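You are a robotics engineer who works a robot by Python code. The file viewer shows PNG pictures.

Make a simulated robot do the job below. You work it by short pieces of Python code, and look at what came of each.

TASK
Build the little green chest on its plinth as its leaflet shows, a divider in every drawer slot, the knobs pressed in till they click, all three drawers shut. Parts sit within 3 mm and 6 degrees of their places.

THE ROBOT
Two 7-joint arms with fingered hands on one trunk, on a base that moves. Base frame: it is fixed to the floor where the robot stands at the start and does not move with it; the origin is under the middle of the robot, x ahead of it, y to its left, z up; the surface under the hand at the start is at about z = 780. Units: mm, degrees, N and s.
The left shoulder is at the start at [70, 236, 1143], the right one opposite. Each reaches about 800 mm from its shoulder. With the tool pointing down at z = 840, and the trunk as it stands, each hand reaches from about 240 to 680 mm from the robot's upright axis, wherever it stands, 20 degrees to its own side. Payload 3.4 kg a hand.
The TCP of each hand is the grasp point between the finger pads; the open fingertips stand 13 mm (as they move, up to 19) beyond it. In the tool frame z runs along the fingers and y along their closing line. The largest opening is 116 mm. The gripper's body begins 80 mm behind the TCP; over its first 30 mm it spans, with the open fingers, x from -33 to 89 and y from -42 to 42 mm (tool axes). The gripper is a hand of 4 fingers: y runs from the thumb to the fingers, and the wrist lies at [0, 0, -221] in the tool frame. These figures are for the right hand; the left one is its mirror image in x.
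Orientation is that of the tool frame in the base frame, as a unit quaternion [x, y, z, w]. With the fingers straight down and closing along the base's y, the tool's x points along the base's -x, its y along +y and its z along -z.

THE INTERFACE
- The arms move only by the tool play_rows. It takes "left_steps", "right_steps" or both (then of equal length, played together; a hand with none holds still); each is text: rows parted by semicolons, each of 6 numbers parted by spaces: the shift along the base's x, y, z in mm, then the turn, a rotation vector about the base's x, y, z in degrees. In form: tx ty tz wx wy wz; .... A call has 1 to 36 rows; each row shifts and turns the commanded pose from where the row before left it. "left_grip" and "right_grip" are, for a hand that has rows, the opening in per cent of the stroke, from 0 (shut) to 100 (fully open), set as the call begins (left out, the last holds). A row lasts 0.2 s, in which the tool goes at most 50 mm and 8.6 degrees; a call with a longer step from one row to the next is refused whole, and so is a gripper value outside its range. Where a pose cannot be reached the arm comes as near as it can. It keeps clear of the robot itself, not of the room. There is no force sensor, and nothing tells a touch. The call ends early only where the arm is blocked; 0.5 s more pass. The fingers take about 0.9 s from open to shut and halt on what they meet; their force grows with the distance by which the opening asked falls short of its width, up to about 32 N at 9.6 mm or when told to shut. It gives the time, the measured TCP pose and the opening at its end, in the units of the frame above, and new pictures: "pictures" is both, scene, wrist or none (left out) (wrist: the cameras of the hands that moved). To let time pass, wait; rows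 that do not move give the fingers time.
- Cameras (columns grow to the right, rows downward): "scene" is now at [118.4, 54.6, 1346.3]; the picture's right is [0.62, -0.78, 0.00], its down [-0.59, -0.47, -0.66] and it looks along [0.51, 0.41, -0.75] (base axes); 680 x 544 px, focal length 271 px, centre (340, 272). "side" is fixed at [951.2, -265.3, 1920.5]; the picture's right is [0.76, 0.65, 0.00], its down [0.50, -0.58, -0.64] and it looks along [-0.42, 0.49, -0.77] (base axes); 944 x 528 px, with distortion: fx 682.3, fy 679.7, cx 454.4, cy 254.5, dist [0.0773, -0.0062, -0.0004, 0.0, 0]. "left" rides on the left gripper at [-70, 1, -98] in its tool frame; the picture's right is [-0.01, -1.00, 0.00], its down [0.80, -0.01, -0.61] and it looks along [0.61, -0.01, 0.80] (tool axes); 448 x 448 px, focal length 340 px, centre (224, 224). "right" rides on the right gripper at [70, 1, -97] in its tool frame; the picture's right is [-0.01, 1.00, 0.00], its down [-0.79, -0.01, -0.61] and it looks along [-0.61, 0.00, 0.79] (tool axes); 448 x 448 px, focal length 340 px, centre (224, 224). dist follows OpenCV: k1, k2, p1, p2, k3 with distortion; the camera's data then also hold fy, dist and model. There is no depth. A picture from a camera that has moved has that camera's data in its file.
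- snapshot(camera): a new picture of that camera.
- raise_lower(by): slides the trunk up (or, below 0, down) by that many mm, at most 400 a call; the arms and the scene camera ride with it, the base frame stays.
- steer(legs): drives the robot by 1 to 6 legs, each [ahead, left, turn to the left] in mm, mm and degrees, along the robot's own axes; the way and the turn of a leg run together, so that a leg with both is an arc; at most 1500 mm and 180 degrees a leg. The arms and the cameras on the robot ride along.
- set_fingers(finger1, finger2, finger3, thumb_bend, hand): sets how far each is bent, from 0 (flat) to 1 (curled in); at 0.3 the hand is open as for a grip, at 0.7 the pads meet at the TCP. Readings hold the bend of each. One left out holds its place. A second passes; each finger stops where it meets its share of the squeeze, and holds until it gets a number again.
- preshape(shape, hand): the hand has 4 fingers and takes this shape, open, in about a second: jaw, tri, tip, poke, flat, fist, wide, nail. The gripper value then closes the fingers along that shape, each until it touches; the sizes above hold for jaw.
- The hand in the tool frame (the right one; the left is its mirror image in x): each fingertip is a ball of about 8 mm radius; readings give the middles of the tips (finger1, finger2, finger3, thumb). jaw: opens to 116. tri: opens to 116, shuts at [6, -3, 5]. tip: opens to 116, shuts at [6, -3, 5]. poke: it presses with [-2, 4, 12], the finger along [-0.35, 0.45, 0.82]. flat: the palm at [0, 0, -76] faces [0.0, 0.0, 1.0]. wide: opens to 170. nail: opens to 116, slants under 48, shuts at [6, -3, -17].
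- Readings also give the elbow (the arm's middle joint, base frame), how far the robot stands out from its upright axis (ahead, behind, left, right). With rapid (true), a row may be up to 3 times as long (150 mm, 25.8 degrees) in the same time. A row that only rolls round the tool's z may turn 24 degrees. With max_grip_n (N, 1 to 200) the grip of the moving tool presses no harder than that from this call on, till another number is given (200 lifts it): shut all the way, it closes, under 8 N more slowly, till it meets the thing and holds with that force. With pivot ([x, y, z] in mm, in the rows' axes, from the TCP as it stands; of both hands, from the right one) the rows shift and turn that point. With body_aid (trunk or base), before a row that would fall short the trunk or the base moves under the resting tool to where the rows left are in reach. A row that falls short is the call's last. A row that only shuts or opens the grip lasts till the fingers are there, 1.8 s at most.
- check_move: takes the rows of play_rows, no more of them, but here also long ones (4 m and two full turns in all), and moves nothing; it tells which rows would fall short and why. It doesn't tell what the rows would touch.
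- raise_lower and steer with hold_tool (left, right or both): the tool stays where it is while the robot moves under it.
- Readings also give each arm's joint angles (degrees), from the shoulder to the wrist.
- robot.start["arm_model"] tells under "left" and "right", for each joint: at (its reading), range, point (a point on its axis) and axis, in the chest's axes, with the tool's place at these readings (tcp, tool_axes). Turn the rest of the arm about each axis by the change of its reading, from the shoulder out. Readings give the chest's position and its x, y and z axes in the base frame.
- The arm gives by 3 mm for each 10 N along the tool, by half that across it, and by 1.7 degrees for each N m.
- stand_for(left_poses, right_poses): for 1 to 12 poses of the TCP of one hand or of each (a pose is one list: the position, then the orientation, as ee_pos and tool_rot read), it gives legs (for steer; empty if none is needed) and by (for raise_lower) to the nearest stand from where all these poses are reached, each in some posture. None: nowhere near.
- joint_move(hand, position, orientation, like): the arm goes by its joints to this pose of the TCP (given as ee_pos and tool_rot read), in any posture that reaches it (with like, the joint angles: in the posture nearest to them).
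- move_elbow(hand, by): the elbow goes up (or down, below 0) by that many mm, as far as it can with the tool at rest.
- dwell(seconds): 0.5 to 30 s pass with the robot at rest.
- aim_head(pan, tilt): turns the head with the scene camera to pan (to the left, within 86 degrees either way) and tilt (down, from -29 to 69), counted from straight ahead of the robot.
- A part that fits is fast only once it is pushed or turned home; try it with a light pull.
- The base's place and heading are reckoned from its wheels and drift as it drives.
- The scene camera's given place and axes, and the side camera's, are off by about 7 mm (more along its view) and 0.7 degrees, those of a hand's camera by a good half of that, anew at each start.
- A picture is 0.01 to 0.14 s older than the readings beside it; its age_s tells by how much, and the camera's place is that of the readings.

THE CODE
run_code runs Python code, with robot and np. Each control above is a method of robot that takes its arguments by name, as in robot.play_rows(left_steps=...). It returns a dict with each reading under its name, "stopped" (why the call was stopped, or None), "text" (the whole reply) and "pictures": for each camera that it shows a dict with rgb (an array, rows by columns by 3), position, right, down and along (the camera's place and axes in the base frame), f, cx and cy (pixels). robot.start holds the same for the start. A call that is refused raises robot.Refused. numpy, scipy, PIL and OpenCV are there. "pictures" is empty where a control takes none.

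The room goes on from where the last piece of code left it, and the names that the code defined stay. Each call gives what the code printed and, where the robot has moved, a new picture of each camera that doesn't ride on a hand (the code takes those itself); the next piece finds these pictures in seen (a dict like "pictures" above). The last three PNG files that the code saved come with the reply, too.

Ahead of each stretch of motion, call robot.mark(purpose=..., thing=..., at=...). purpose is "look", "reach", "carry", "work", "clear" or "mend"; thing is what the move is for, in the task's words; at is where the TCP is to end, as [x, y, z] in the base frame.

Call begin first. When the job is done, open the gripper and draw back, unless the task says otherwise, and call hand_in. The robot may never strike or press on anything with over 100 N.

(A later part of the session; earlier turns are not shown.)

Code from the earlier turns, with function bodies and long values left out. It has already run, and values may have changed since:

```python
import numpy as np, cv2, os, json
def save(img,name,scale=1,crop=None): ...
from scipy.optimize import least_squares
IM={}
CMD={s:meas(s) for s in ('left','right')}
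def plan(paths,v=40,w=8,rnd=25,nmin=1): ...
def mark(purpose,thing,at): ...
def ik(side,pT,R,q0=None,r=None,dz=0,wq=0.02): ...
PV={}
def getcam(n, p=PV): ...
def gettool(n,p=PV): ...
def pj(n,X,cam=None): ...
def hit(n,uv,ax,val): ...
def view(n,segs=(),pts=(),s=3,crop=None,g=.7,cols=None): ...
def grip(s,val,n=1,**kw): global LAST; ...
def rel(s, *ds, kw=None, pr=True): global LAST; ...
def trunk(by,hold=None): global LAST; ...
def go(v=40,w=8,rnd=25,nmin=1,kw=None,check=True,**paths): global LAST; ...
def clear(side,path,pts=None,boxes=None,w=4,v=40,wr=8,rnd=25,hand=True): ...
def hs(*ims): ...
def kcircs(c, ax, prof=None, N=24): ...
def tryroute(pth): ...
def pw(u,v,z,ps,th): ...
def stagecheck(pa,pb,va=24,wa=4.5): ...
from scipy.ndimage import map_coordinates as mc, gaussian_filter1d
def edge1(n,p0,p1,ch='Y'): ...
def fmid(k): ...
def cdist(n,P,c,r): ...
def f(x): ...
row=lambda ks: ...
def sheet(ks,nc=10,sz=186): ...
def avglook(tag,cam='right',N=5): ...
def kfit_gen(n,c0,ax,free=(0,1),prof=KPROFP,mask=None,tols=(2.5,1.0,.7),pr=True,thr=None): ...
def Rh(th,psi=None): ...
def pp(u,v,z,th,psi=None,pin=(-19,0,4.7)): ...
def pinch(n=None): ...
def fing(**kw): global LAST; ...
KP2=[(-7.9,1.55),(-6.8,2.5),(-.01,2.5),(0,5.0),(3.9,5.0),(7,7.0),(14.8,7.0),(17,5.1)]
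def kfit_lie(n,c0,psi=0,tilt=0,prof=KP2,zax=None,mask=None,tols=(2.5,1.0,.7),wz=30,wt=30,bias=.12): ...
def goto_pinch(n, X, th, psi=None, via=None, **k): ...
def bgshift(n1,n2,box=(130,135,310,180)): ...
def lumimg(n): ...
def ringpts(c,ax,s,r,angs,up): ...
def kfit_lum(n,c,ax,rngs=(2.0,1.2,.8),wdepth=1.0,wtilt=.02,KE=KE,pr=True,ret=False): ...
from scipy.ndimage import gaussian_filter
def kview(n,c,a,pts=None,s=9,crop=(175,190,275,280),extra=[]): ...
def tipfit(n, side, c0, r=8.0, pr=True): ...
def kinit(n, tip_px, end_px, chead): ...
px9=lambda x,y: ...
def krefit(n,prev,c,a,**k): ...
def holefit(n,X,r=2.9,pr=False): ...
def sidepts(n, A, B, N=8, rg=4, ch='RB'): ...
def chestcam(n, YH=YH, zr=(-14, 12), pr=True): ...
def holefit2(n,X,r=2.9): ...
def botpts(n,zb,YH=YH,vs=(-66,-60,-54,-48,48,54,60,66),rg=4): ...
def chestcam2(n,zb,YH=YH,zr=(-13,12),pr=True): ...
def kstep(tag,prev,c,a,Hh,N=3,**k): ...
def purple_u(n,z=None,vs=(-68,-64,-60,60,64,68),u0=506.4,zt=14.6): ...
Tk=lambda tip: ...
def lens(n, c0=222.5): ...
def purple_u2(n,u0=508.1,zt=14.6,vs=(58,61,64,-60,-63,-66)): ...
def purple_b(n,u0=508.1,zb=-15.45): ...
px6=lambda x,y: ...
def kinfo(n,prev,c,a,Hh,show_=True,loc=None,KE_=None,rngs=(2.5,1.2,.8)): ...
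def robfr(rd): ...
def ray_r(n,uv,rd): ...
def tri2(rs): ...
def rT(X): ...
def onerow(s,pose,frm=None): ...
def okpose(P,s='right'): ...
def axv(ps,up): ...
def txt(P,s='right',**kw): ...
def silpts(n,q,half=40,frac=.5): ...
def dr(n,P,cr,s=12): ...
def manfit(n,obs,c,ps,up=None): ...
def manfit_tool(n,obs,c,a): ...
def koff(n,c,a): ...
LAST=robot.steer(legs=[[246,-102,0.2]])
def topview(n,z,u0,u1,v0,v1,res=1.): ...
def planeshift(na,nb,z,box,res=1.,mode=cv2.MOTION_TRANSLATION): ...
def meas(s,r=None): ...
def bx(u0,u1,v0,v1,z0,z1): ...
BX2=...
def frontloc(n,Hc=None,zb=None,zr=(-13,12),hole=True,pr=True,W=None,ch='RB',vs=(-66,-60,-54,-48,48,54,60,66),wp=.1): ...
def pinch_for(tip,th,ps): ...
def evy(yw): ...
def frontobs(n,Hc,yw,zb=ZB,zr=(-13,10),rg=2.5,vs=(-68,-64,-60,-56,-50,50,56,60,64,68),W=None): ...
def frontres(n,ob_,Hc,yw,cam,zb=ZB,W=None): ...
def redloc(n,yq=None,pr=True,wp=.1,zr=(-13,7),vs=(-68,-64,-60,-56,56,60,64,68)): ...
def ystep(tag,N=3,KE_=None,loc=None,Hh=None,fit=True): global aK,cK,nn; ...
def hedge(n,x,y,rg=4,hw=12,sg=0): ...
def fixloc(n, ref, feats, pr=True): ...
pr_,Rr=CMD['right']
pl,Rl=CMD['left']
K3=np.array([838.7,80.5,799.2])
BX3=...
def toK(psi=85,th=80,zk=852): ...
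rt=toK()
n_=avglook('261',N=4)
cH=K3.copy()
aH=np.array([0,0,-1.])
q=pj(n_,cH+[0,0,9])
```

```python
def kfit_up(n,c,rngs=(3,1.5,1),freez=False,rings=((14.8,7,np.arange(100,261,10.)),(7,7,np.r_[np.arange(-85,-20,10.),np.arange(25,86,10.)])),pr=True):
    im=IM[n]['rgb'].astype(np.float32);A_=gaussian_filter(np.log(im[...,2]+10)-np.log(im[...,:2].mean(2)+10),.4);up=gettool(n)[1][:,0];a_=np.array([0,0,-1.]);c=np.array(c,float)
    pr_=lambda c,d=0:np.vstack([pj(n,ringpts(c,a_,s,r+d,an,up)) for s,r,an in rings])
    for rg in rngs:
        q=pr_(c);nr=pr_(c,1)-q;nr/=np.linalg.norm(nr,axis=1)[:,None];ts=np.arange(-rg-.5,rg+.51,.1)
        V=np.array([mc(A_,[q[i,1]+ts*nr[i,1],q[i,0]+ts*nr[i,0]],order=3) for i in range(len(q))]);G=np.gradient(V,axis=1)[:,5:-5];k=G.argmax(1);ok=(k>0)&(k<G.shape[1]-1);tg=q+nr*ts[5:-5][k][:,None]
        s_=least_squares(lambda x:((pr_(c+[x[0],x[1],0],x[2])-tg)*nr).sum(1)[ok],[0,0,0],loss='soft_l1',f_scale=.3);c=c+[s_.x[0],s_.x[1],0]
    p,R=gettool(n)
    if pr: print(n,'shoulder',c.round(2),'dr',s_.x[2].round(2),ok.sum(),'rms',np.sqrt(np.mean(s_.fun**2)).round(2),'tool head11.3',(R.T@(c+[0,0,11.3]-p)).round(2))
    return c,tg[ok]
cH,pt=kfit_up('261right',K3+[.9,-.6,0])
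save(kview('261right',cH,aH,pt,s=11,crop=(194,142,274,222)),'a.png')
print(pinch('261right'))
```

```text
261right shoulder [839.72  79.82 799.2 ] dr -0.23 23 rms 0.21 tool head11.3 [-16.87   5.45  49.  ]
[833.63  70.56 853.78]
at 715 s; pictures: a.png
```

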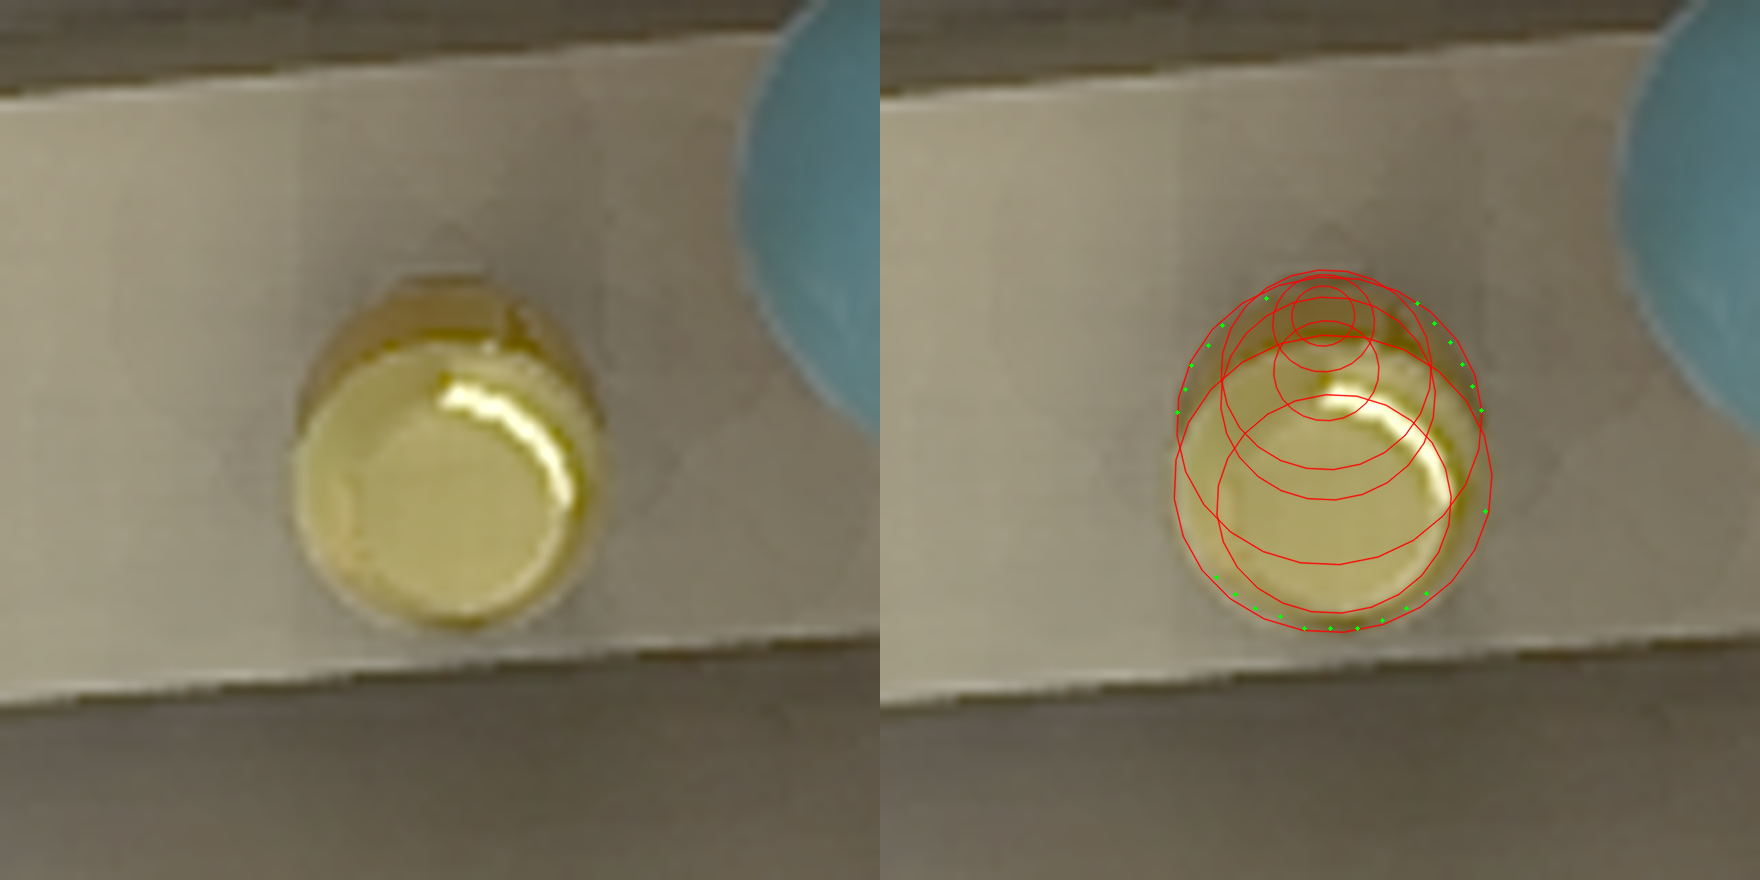

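```python
X=np.array([cH[0],cH[1]-.3,811.2])
mark('reach','the knob for the red drawer',pp(*X,80,85)[0])
goto_pinch('261right',X,80,85,via=[X+[0,0,20]],v=8,w=3,rnd=10)
n_=avglook('262',N=5)
c2,pt=kfit_up(n_,cH);print(pinch(n_))
q=pj(n_,cH+[0,0,9]).astype(int)
save(np.vstack([hs(view(n_,s=2,g=.55),np.zeros((5,864,3),np.uint8)),kview(n_,c2,aH,pt,s=11,crop=(q[0]-40,q[1]-40,q[0]+40,q[1]+40))]),'a.png')
```

```text
right [841.2 100.3 820.3] err [-1.2 -1.   2.7] rot [ 0.1  0.2 -0.2] w 25.5 q [ 71  13 -65  41  70 -83  36] 
262right shoulder [839.47  79.55 799.2 ] dr -0.26 22 rms 0.25 tool head11.3 [-21.41   0.48   5.78]
[839.21  81.76 811.98]
at 718 s; pictures: scene, side, a.png
```

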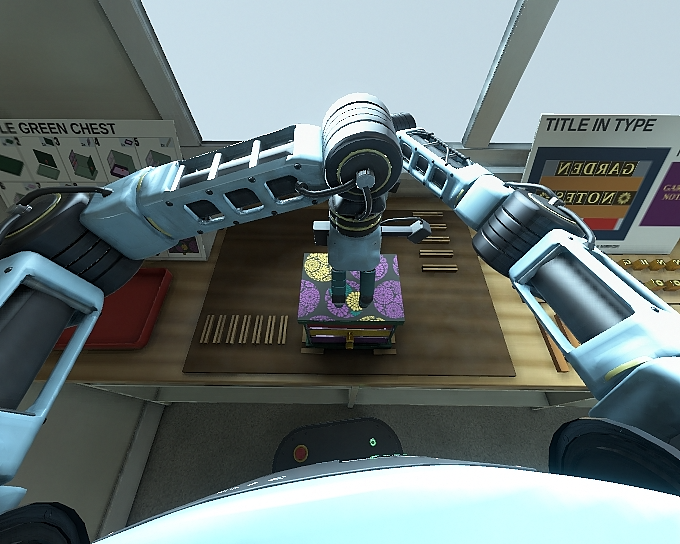

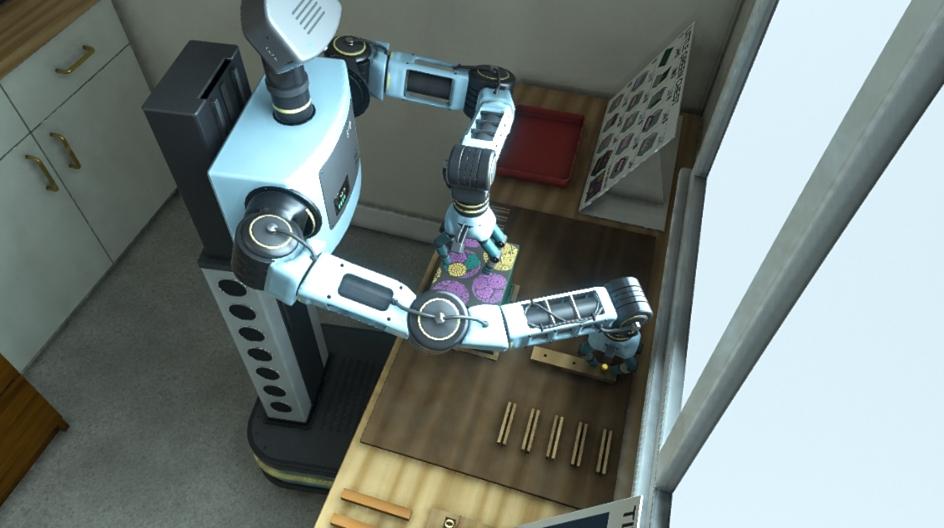

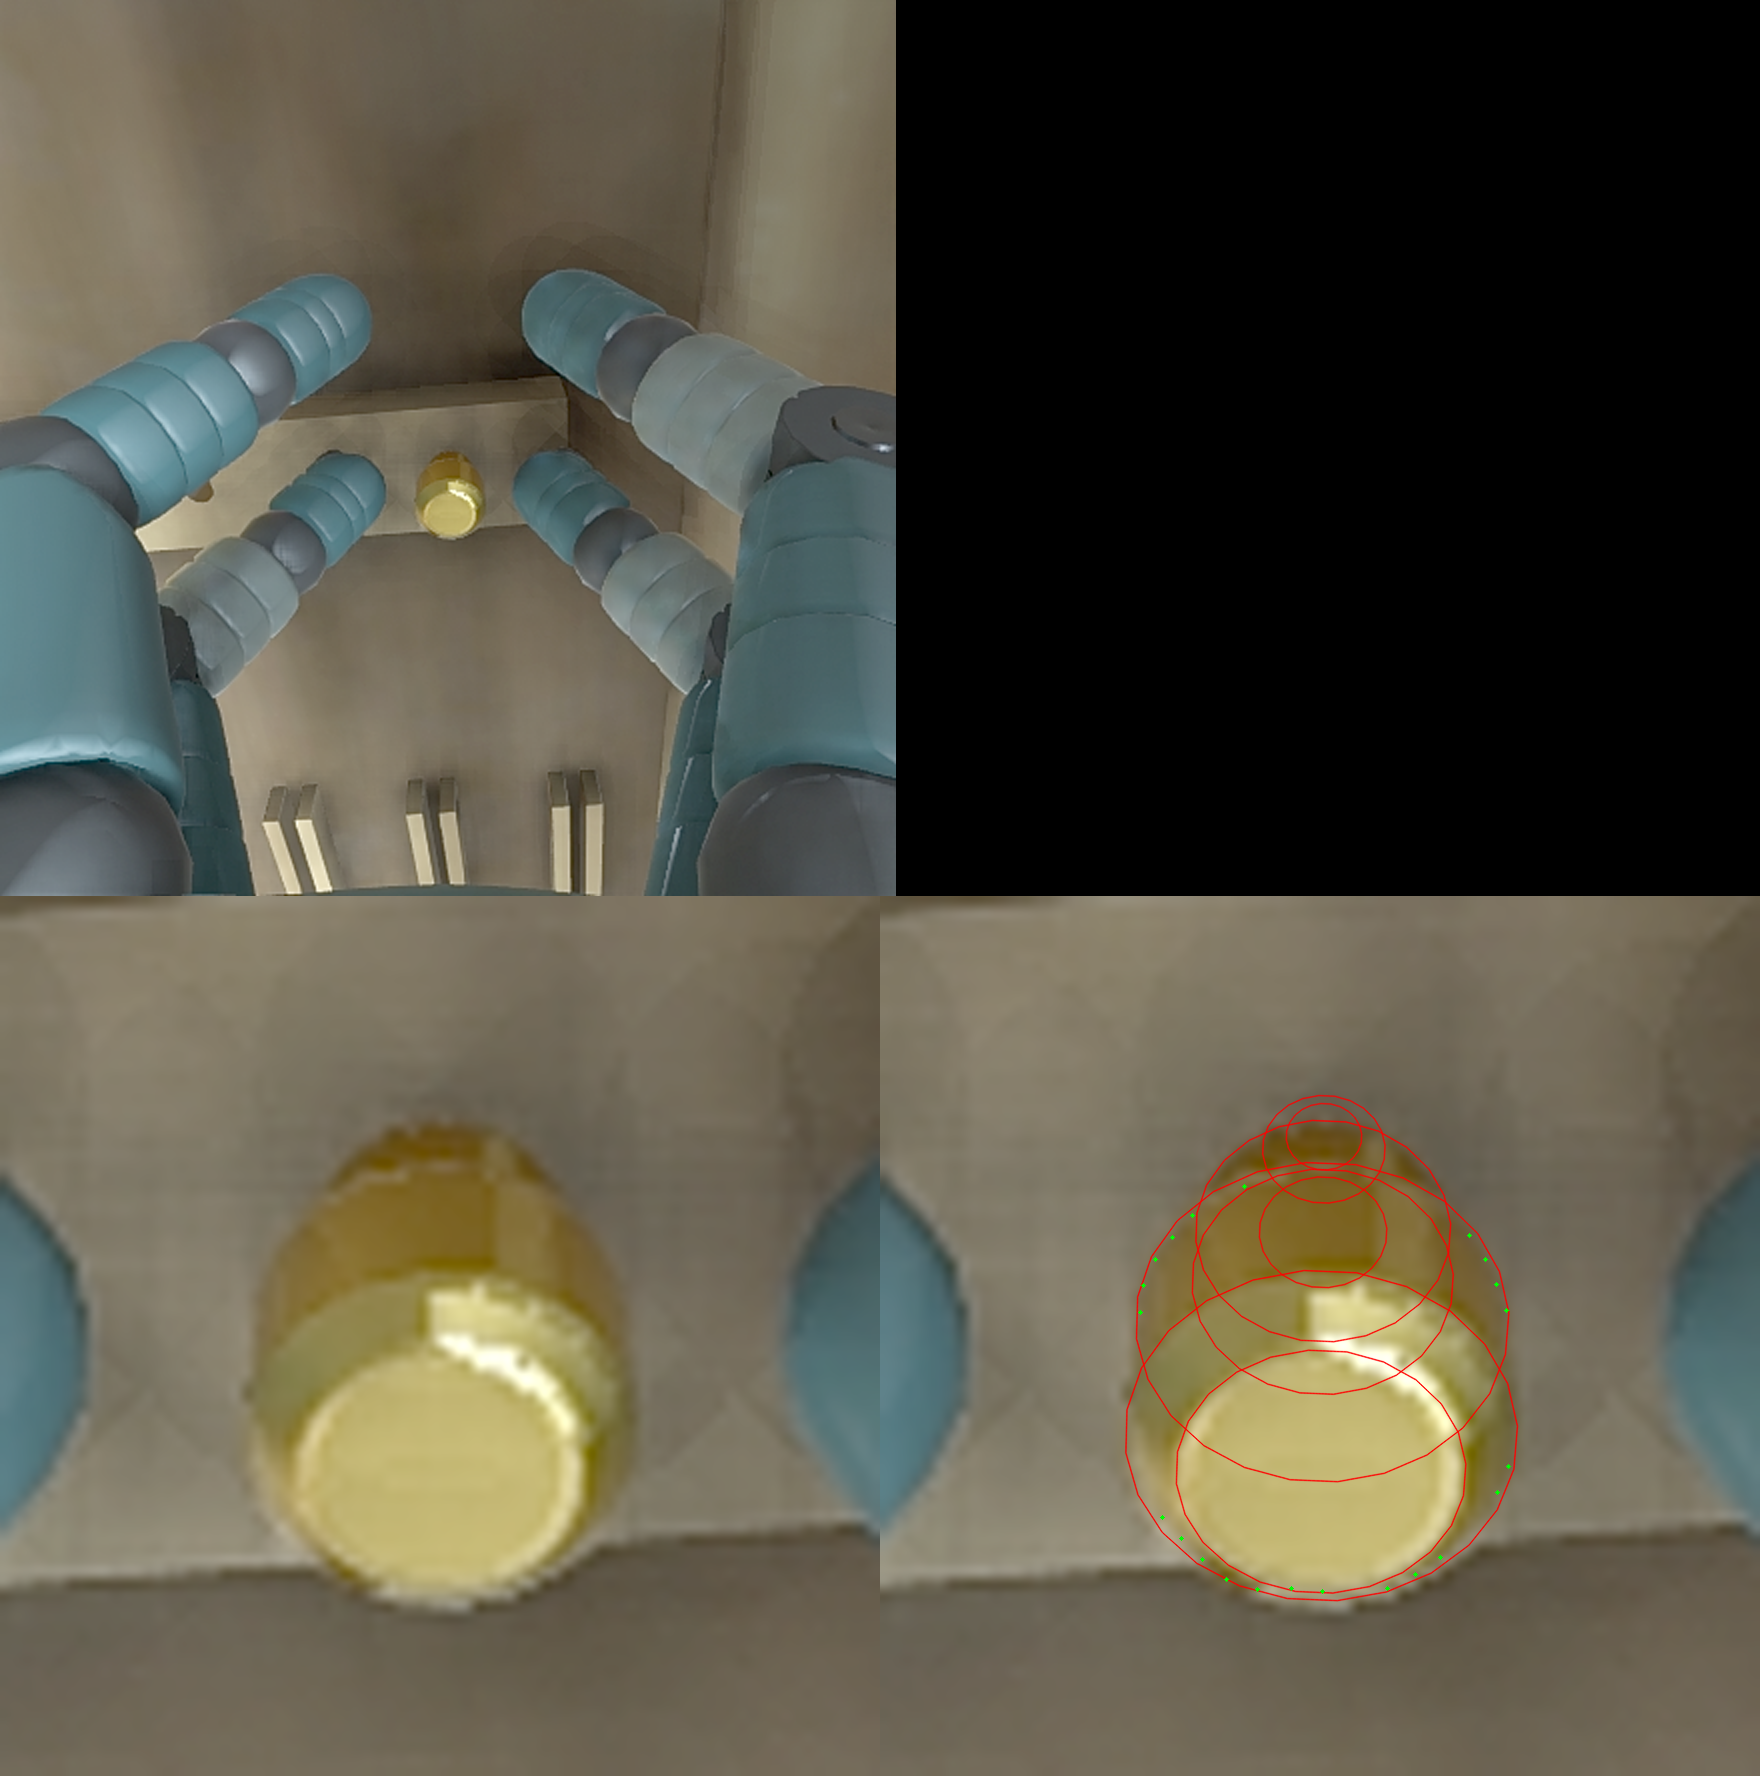

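```python
def holderw(n,us):
    out=[]
    for v0 in (66,98):
        V=[]
        for u in us:
            vv=v0+(u-785)*-0.012
            for rg in (2.2,):
                A,B=pj(n,np.array([u,vv-rg,799.2])),pj(n,np.array([u,vv+rg,799.2]))
                if min(A.min(),B.min())<3 or max(A.max(),B.max())>444: continue
                X=hit(n,edge1(n,A,B,'L'),'z',799.2);V.append(X[1]+(X[0]-840)*.012)
        out.append(np.median(V) if len(V)>3 else np.nan)
    return out
cand=[k for k in IM if k.endswith('right') and getcam(k)[0][0]>690 and getcam(k)[0][2]<1000 and abs(getcam(k)[0][1]-190)<70]
for k in cand:
    u0=pinch(k)[0];e=holderw(k,u0+np.array([-12,-11,-10,-9,9,10,11,12.]));h_=getcam(k)[0][2]-799.2
    print(k,pinch(k).round(1),np.round(e,2),'w %.2f'%(e[1]-e[0]),'cam h %.0f'%h_)
save(hs(view('262right',[((780,66,799.2),(866,65,799.2)),((780,98,799.2),(866,97,799.2))],s=6,crop=(150,180,300,290),g=.55),view('261right',[((780,66,799.2),(866,65,799.2)),((780,98,799.2),(866,97,799.2))],s=6,crop=(150,120,300,230),g=.55)),'a.png')
```

```text
147right [730.2  83.  838.1] [66.24 96.46] w 30.22 cam h 147
148right [730.3  82.6 809.6] [66.34 96.44] w 30.10 cam h 118
149right [729.3  82.  809.2] [66.31 96.03] w 29.72 cam h 118
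150right [729.9  82.5 831.6] [66.18 96.63] w 30.45 cam h 140
151right [729.9  82.4 831.6] [66.46 97.07] w 30.61 cam h 140
152right [729.9  82.4 831.6] [66.51 96.75] w 30.24 cam h 140
154right [782.8  82.  833.9] [66.28 96.5 ] w 30.21 cam h 143
155right [784.1  82.3 809.7] [66.2 96.5] w 30.30 cam h 119
156right [784.1  81.6 809.8] [65.62 95.69] w 30.07 cam h 119
157right [784.7  82.4 830.2] [66.57 95.81] w 29.23 cam h 139
261right [833.6  70.6 853.8] [64.42 97.75] w 33.32 cam h 169
262right [839.2  81.8 812. ] [64.44 99.23] w 34.79 cam h 127
at 718 s; pictures: a.png
```

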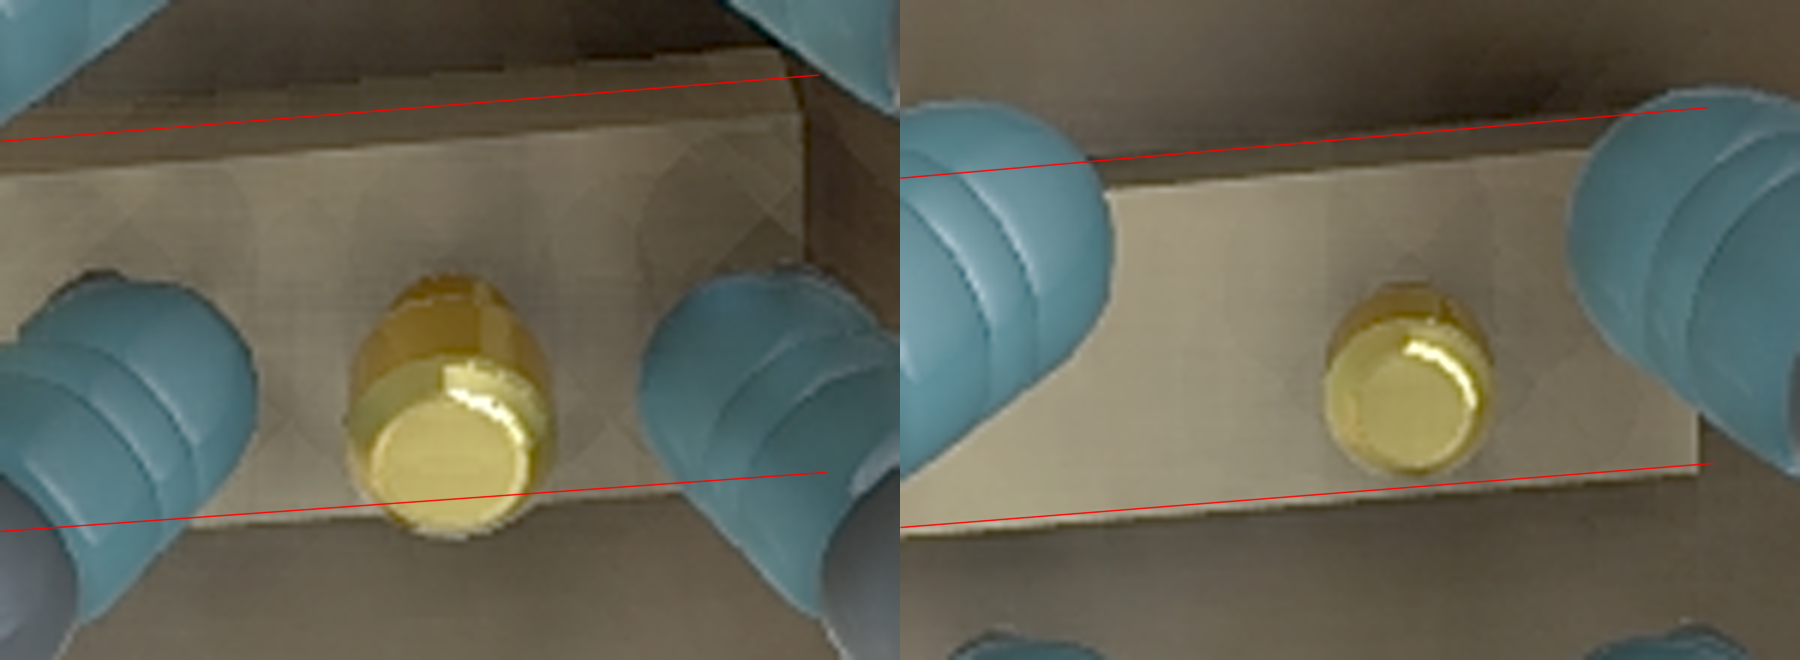

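```python
def holderw(n,us,vs):
    out=[]
    for v0 in vs:
        V=[]
        for u in us:
            vv=v0+(u-840)*-0.012
            A,B=pj(n,np.array([u,vv-1.8,799.2])),pj(n,np.array([u,vv+1.8,799.2]))
            X=hit(n,edge1(n,A,B,'L'),'z',799.2);V.append(X[1]+(X[0]-840)*.012)
        out.append((np.median(V),np.std(V)))
    return np.array(out)
for k in cand:
    new=k[:2]=='26';u0=839.6 if new else pinch(k)[0];d_=np.array([10,10.5,11,11.5,12,12.5,13]);e=holderw(k,u0+np.r_[-d_,d_],(64.6,94.6) if new else (66.3,96.4));h_=getcam(k)[0][2]-799.2
    print(k,np.round(e.ravel(),2),'w %.2f'%(e[1,0]-e[0,0]),'cam h %.0f'%h_,'z shift for w=30.1: %.2f'%(h_*(30.1/(e[1,0]-e[0,0])-1)))
```

```text
147right [66.26  0.14 96.42  0.04] w 30.16 cam h 147 z shift for w=30.1: -0.27
148right [66.41  0.1  96.44  0.01] w 30.03 cam h 118 z shift for w=30.1: 0.29
149right [66.5   0.51 96.08  0.53] w 29.58 cam h 118 z shift for w=30.1: 2.07
150right [66.85  1.01 96.18  0.89] w 29.33 cam h 140 z shift for w=30.1: 3.68
151right [67.23  0.91 96.46  0.73] w 29.24 cam h 140 z shift for w=30.1: 4.14
152right [66.67  0.93 96.03  0.93] w 29.36 cam h 140 z shift for w=30.1: 3.52
154right [66.28  0.01 96.51  0.03] w 30.23 cam h 143 z shift for w=30.1: -0.61
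155right [66.22  0.03 96.51  0.03] w 30.28 cam h 119 z shift for w=30.1: -0.72
156right [66.9   0.89 95.68  0.41] w 28.77 cam h 119 z shift for w=30.1: 5.48
157right [67.43  0.42 95.87  0.8 ] w 28.44 cam h 139 z shift for w=30.1: 8.11
261right [64.47  0.05 94.71  0.07] w 30.25 cam h 169 z shift for w=30.1: -0.82
262right [64.44  0.05 94.68  0.05] w 30.25 cam h 127 z shift for w=30.1: -0.61
at 718 s; pictures: none, as the robot has not moved
```

```python
def hloc(n,W=30.13):
    for i in range(6): PV[f'i_{n}_{i}']=0.
    d_=np.array([10,10.5,11,11.5,12,12.5,13]);e=holderw(n,839.6+np.r_[-d_,d_],(64.5,94.7));h_=getcam(n)[0][2]-799.2;PV[f'i_{n}_2']=h_*(W/(e[1,0]-e[0,0])-1);print(n,e.ravel().round(2),'z shift %.2f'%PV[f'i_{n}_2'])
r=rel('right',(.15,-.8,-.4),(.15,-.9,-.4))
n_=avglook('263',N=5);hloc(n_)
c2,pt=kfit_up(n_,c2);print(pinch(n_))
```

```text
right [842.4  97.3 818.3] err [-0.3 -2.3  1.5] rot [ 0.1  0.2 -0.2] w 25.5 q [ 71  13 -65  40  70 -82  35] 
263right [65.    0.06 95.13  0.06] z shift -0.03
263right shoulder [839.86  79.89 799.2 ] dr -0.21 20 rms 0.21 tool head11.3 [-18.74  -0.69   4.55]
[840.52  79.6  810.3 ]
at 719 s; pictures: scene, side
```

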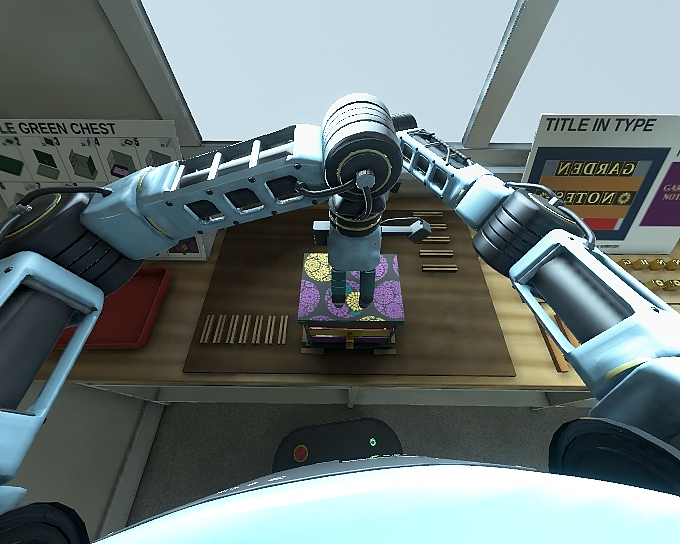

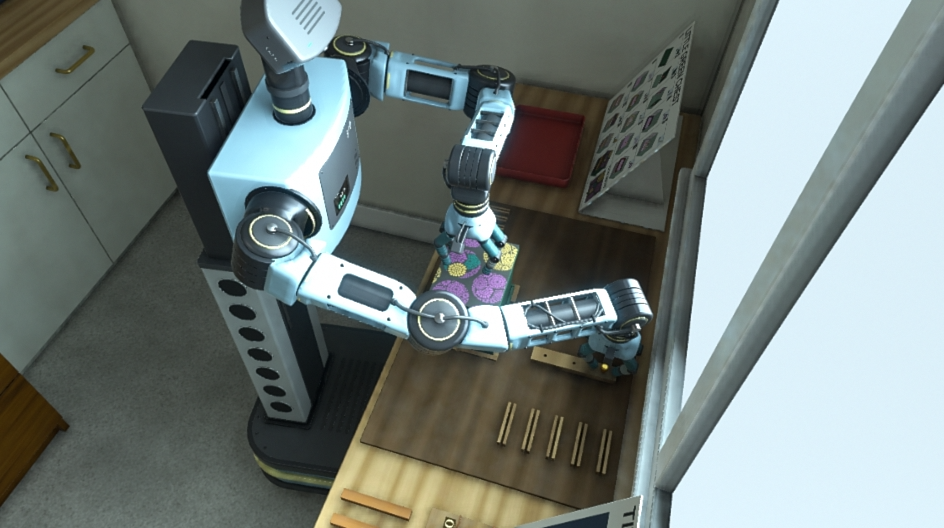

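```python
r=grip('right',0,n=1,max_grip_n=5)
n_=avglook('264',N=2)
mark('carry','the knob for the red drawer',CMD['right'][0]+[0,0,20])
r=rel('right',(0,0,1),(0,0,2),(0,0,3),(0,0,3.5),(0,0,4),(0,0,4),(0,0,2.5));print(r['right_fingertips'])
n_=avglook('265',N=4)
save(np.vstack([hs(view('263right',s=9,crop=(175,190,275,280),g=.5),view('264right',s=9,crop=(175,190,275,280),g=.5)),hs(view('265right',s=9,crop=(175,190,275,280),g=.5),view('265right',s=2,g=.5)[:810,:896],np.zeros((4,4,3),np.uint8))]),'a.png')
```

```text
right [842.3  97.2 818.1] err [-0.3 -2.4  1.3] rot [ 0.1  0.2 -0.2] w 1.8 q [ 71  13 -65  40  70 -82  35] 
[[18.6, 5.0, 5.0], [-18.8, 12.6, 4.2], [-18.4, -13.1, 4.6], [18.5, -6.7, 3.8]]
right [841.1  96.4 835.9] err [-1.5 -3.2 -0.9] rot [ 0.1  0.2 -0.2] w 0.8 q [ 72  14 -64  43  71 -85  37] 
[[18.6, 5.0, 5.0], [-18.8, 12.6, 4.2], [-18.4, -13.1, 4.6], [18.5, -6.7, 3.8]]
at 723 s; pictures: scene, side, a.png
```

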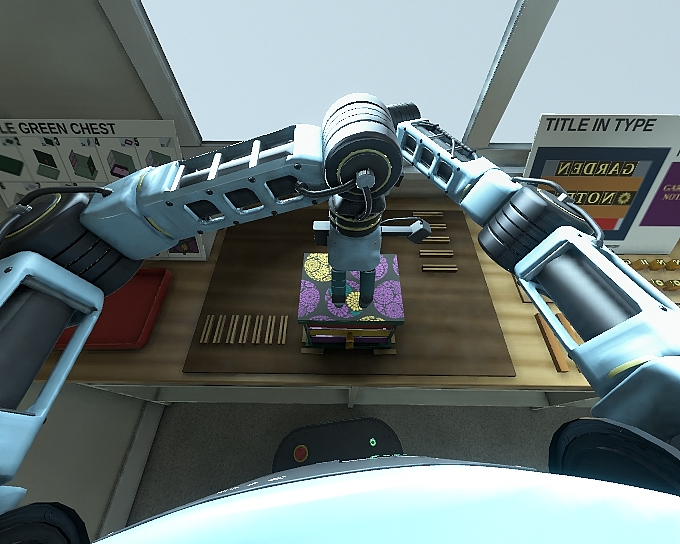

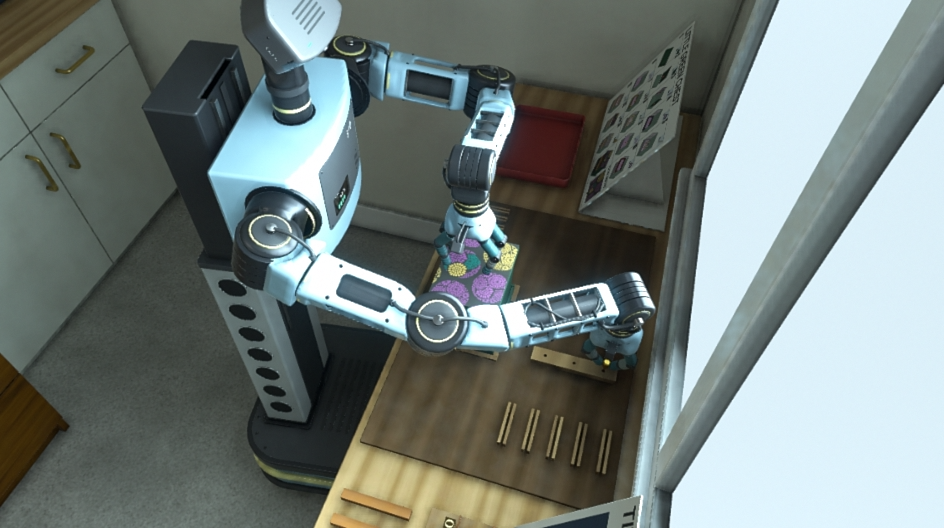

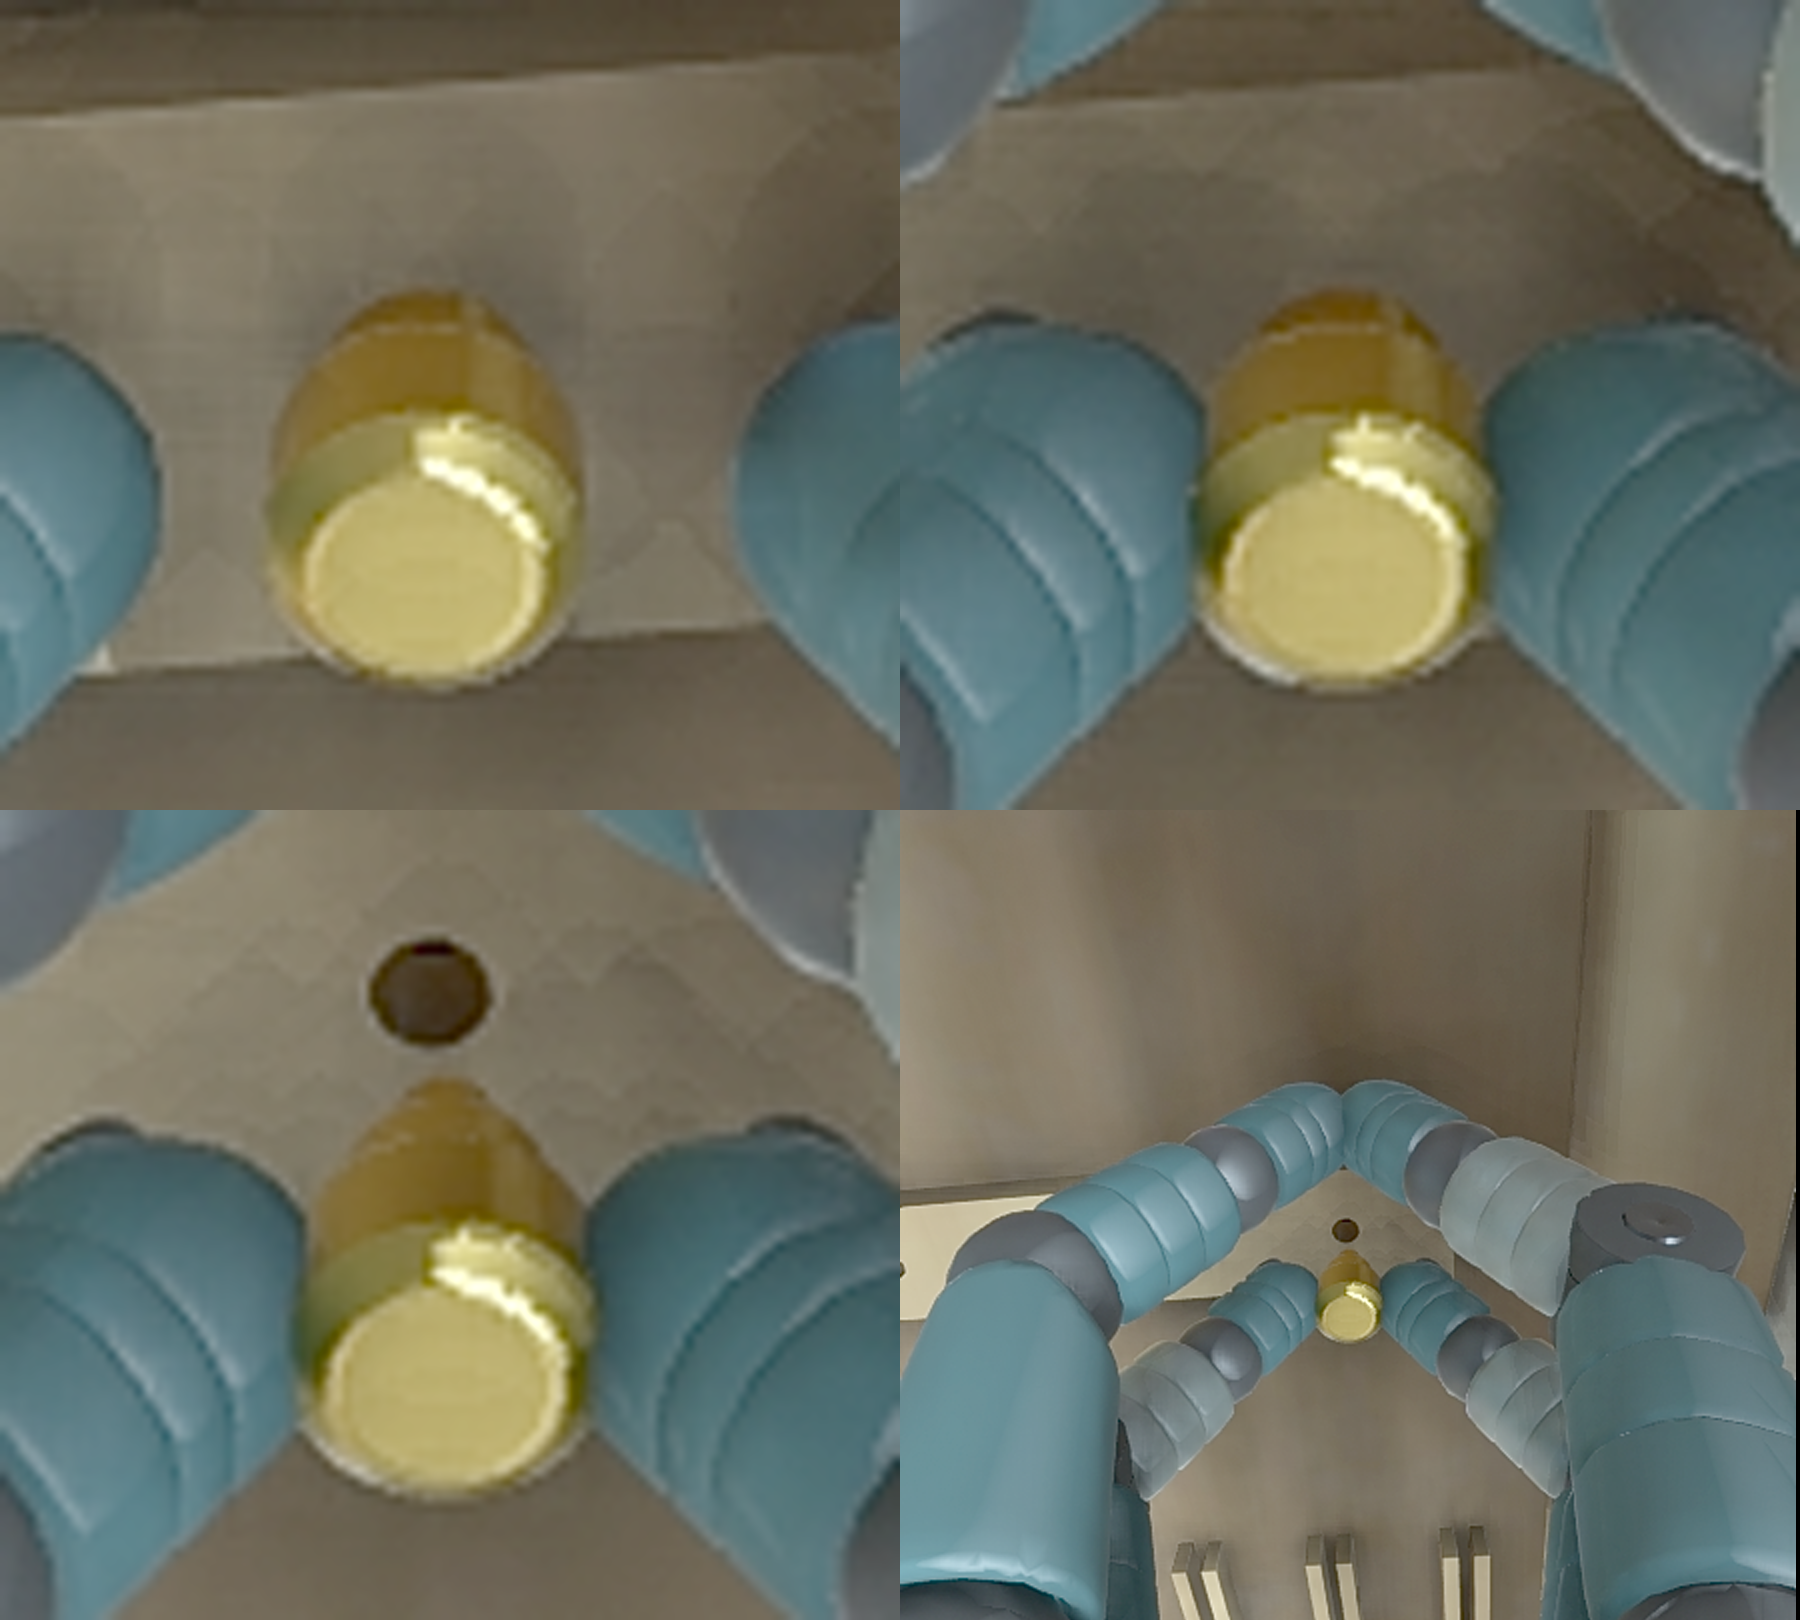

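```python
p,R=gettool('263right');Ck=R.T@(c2-p)+[0,.9,0];Ak=R.T@np.array([0,0,-1.]);print(Ck,Ak,np.degrees(np.arcsin(Ak[:2])))
CMD['right']=(meas('right')[0],meas('right')[1]) if False else CMD['right']
st1=[pw(828,60,836,78,76),pw(770,22,836,64,64),pw(690,-25,835,50,45)]
st2=[pw(600,-28,830,54,32),pw(503,2,826,55,14)]
st3=[pw(466,76,824,30,4),pw(465,126,828,6,0),pw(467,144,862,-.5,-6),pw(474,145,893,-.7,-10)]
keep=CMD['right'];rows=[]
for st in (st1,st2,st3):
    clear('right',st,pts=np.array([Ck+7.9*Ak]),boxes={k:v for k,v in BX3.items() if k!='knob3'},w=10,v=12,wr=3)
    CMD['right']=st[-1]
CMD['right']=keep
print(tryroute(st1+st2+st3))
q=LAST['right_joint angles'];out,n_r,S=plan({'right':st1+st2+st3},24,6)
for p_,R_ in zip(S['right'][0][::2],S['right'][1][::2]):
    q,e,el=ik('right',p_,R_,q0=q);print(p_.round(),q.round(),round(e,1))
```

```text
[-20.73   0.25  15.67] [-0.18  0.    0.98] [-10.12   0.2 ]
19 rows {'mat': [(22, 0.0), (33, 0.0)], 'table': [(25, 0.0), (36, 0.0)], 'holder': [(11, 0.0), (22, 0.0)], 'sill': [(64, 0.0), (12, 0.0)], 'racks': [(20, 19.0), (27, 19.0)]}
19 rows {'chest': [(46, 19.0), (38, 19.0)], 'plinth': [(44, 19.0), (46, 19.0)], 'stopR': [(43, 19.0), (42, 19.0)], 'mat': [(29, 10.8), (30, 19.0)], 'table': [(33, 10.8), (33, 19.0)], 'racks': [(20, 1.4), (27, 1.9)]}
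25 rows {'chest': [(11, 6.3), (15, 7.8)], 'plinth': [(14, 6.1), (21, 8.0)], 'lid': [(23, 25.0), (28, 25.0)], 'pknob': [(14, 18.9), (23, 18.2)], 'stopR': [(22, 5.6), (20, 8.0)], 'mat': [(30, 0.0), (28, 8.0)], 'table': [(34, 0.0), (31, 8.0)], 'yknob': [(7, 21.8), (19, 22.1)], 'lefthand': [(58, 25.0), (35, 25.0)]}
(22, 'every row is in reach | -45: every row is in reach | +45: every row is in reach')
[843. 100. 837.] [ 72.  14. -64.  42.  71. -85.  36.] 0.0
[833.  82. 843.] [ 68.  23. -62.  56.  72. -84.  45.] 0.0
[801.  54. 847.] [ 58.  39. -57.  80.  74. -79.  59.] 0.0
[764.  27. 849.] [ 47.  54. -52.  98.  76. -67.  70.] 0.0
[724.   1. 851.] [ 36.  71. -50. 114.  77. -47.  78.] 0.0
[682. -18. 851.] [ 28.  87. -55. 125.  76. -23.  84.] 0.0
[634. -21. 850.] [ 23.  97. -62. 132.  86.  -4.  71.] 0.1
[587. -19. 848.] [ 14. 103. -66. 136.  69.  15.  80.] 0.0
[541.  -8. 847.] [ 10. 102. -75. 137.  67.  31.  70.] 0.0
[501.  10. 845.] [  4.  96. -82. 137.  66.  44.  59.] 0.0
[482.  40. 844.] [ -2.  83. -86. 138.  78.  56.  37.] 0.0
[466.  72. 844.] [ -8.  66. -86. 134.  80.  67.  22.] 0.0
[462.  97. 845.] [-12.  50. -85. 128.  81.  77.  12.] 0.0
[460. 121. 849.] [-15.  34. -83. 121.  79.  85.   5.] 0.0
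[461. 143. 885.] [-15.  23. -82. 115.  71.  91.  -1.] 0.0
[466. 145. 911.] [-14.  23. -83. 118.  69.  90.  -4.] 0.0
at 723 s; pictures: scene, side
```

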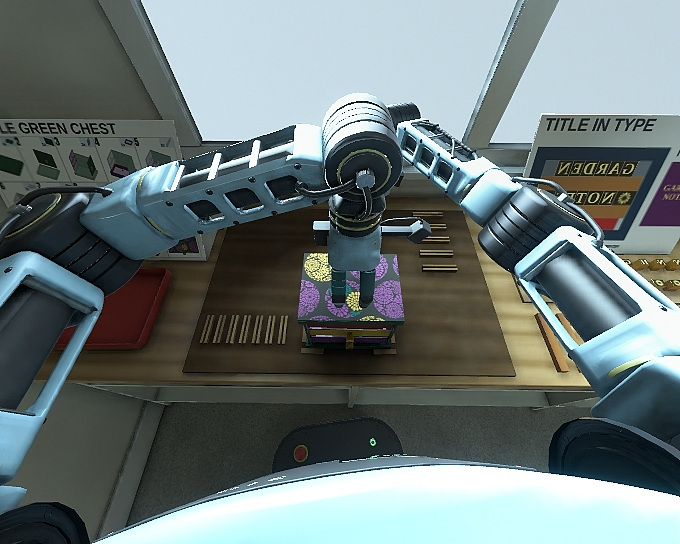

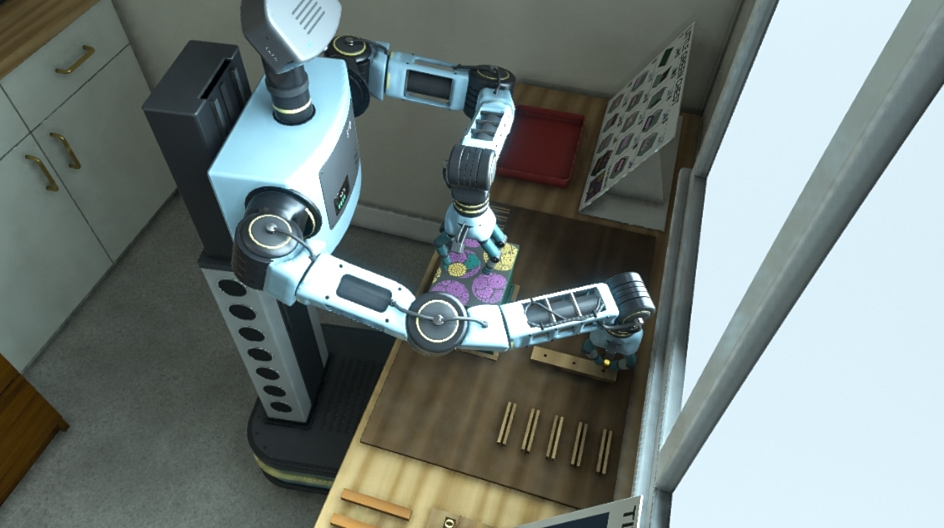

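```python
sA=st1+st2[:1];sB=st2[1:]+st3
assert stagecheck(sA,sB,12,3)
mark('carry','the knob for the red drawer',st3[-1][0])
go(right=sA,v=12,w=3);print(LAST['right_fingertips'])
n_=avglook('266',N=3)
save(hs(view('265right',s=9,crop=(175,190,275,280),g=.5),view(n_,s=9,crop=(175,190,275,280),g=.5)),'a.png')
```

```text
Traceback (most recent call last):
  File "code466", line 3, in <module>
    assert stagecheck(sA,sB,12,3)
           ~~~~~~~~~~^^^^^^^^^^^^
  File "code301", line 6, in stagecheck
    t=robot.check_move(right_steps=o1['right_steps']+('; '+o2['right_steps'] if pb else ''))['text'].split('\n')[0]
      ~~~~~~~~~~~~~~~~^^^^^^^^^^^^^^^^^^^^^^^^^^^^^^^^^^^^^^^^^^^^^^^^^^^^^^^^^^^^^^^^^^^^^^
Refused: the rows must be a list of 1 to 36 entries
at 723 s; pictures: none, as the robot has not moved
```

```python
assert stagecheck(sA,sB,16,4)
mark('carry','the knob for the red drawer',st3[-1][0])
go(right=sA,v=12,w=3);print(LAST['right_fingertips'])
n_=avglook('266',N=3)
save(hs(view('265right',s=9,crop=(175,190,275,280),g=.5),view(n_,s=9,crop=(175,190,275,280),g=.5)),'a.png')
```

```text
21 12 every row is in reach
right [602.3 -23.9 848.9] err [-1.2 -0.6  0.1] rot [ 0.1 -0.  -0.1] w 0.8 q [ -4 104 -46 134  76  12  78] 
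[[18.6, 5.0, 5.0], [-18.8, 12.6, 4.2], [-18.4, -13.1, 4.6], [18.5, -6.7, 3.8]]
at 730 s; pictures: scene, side, a.png
```

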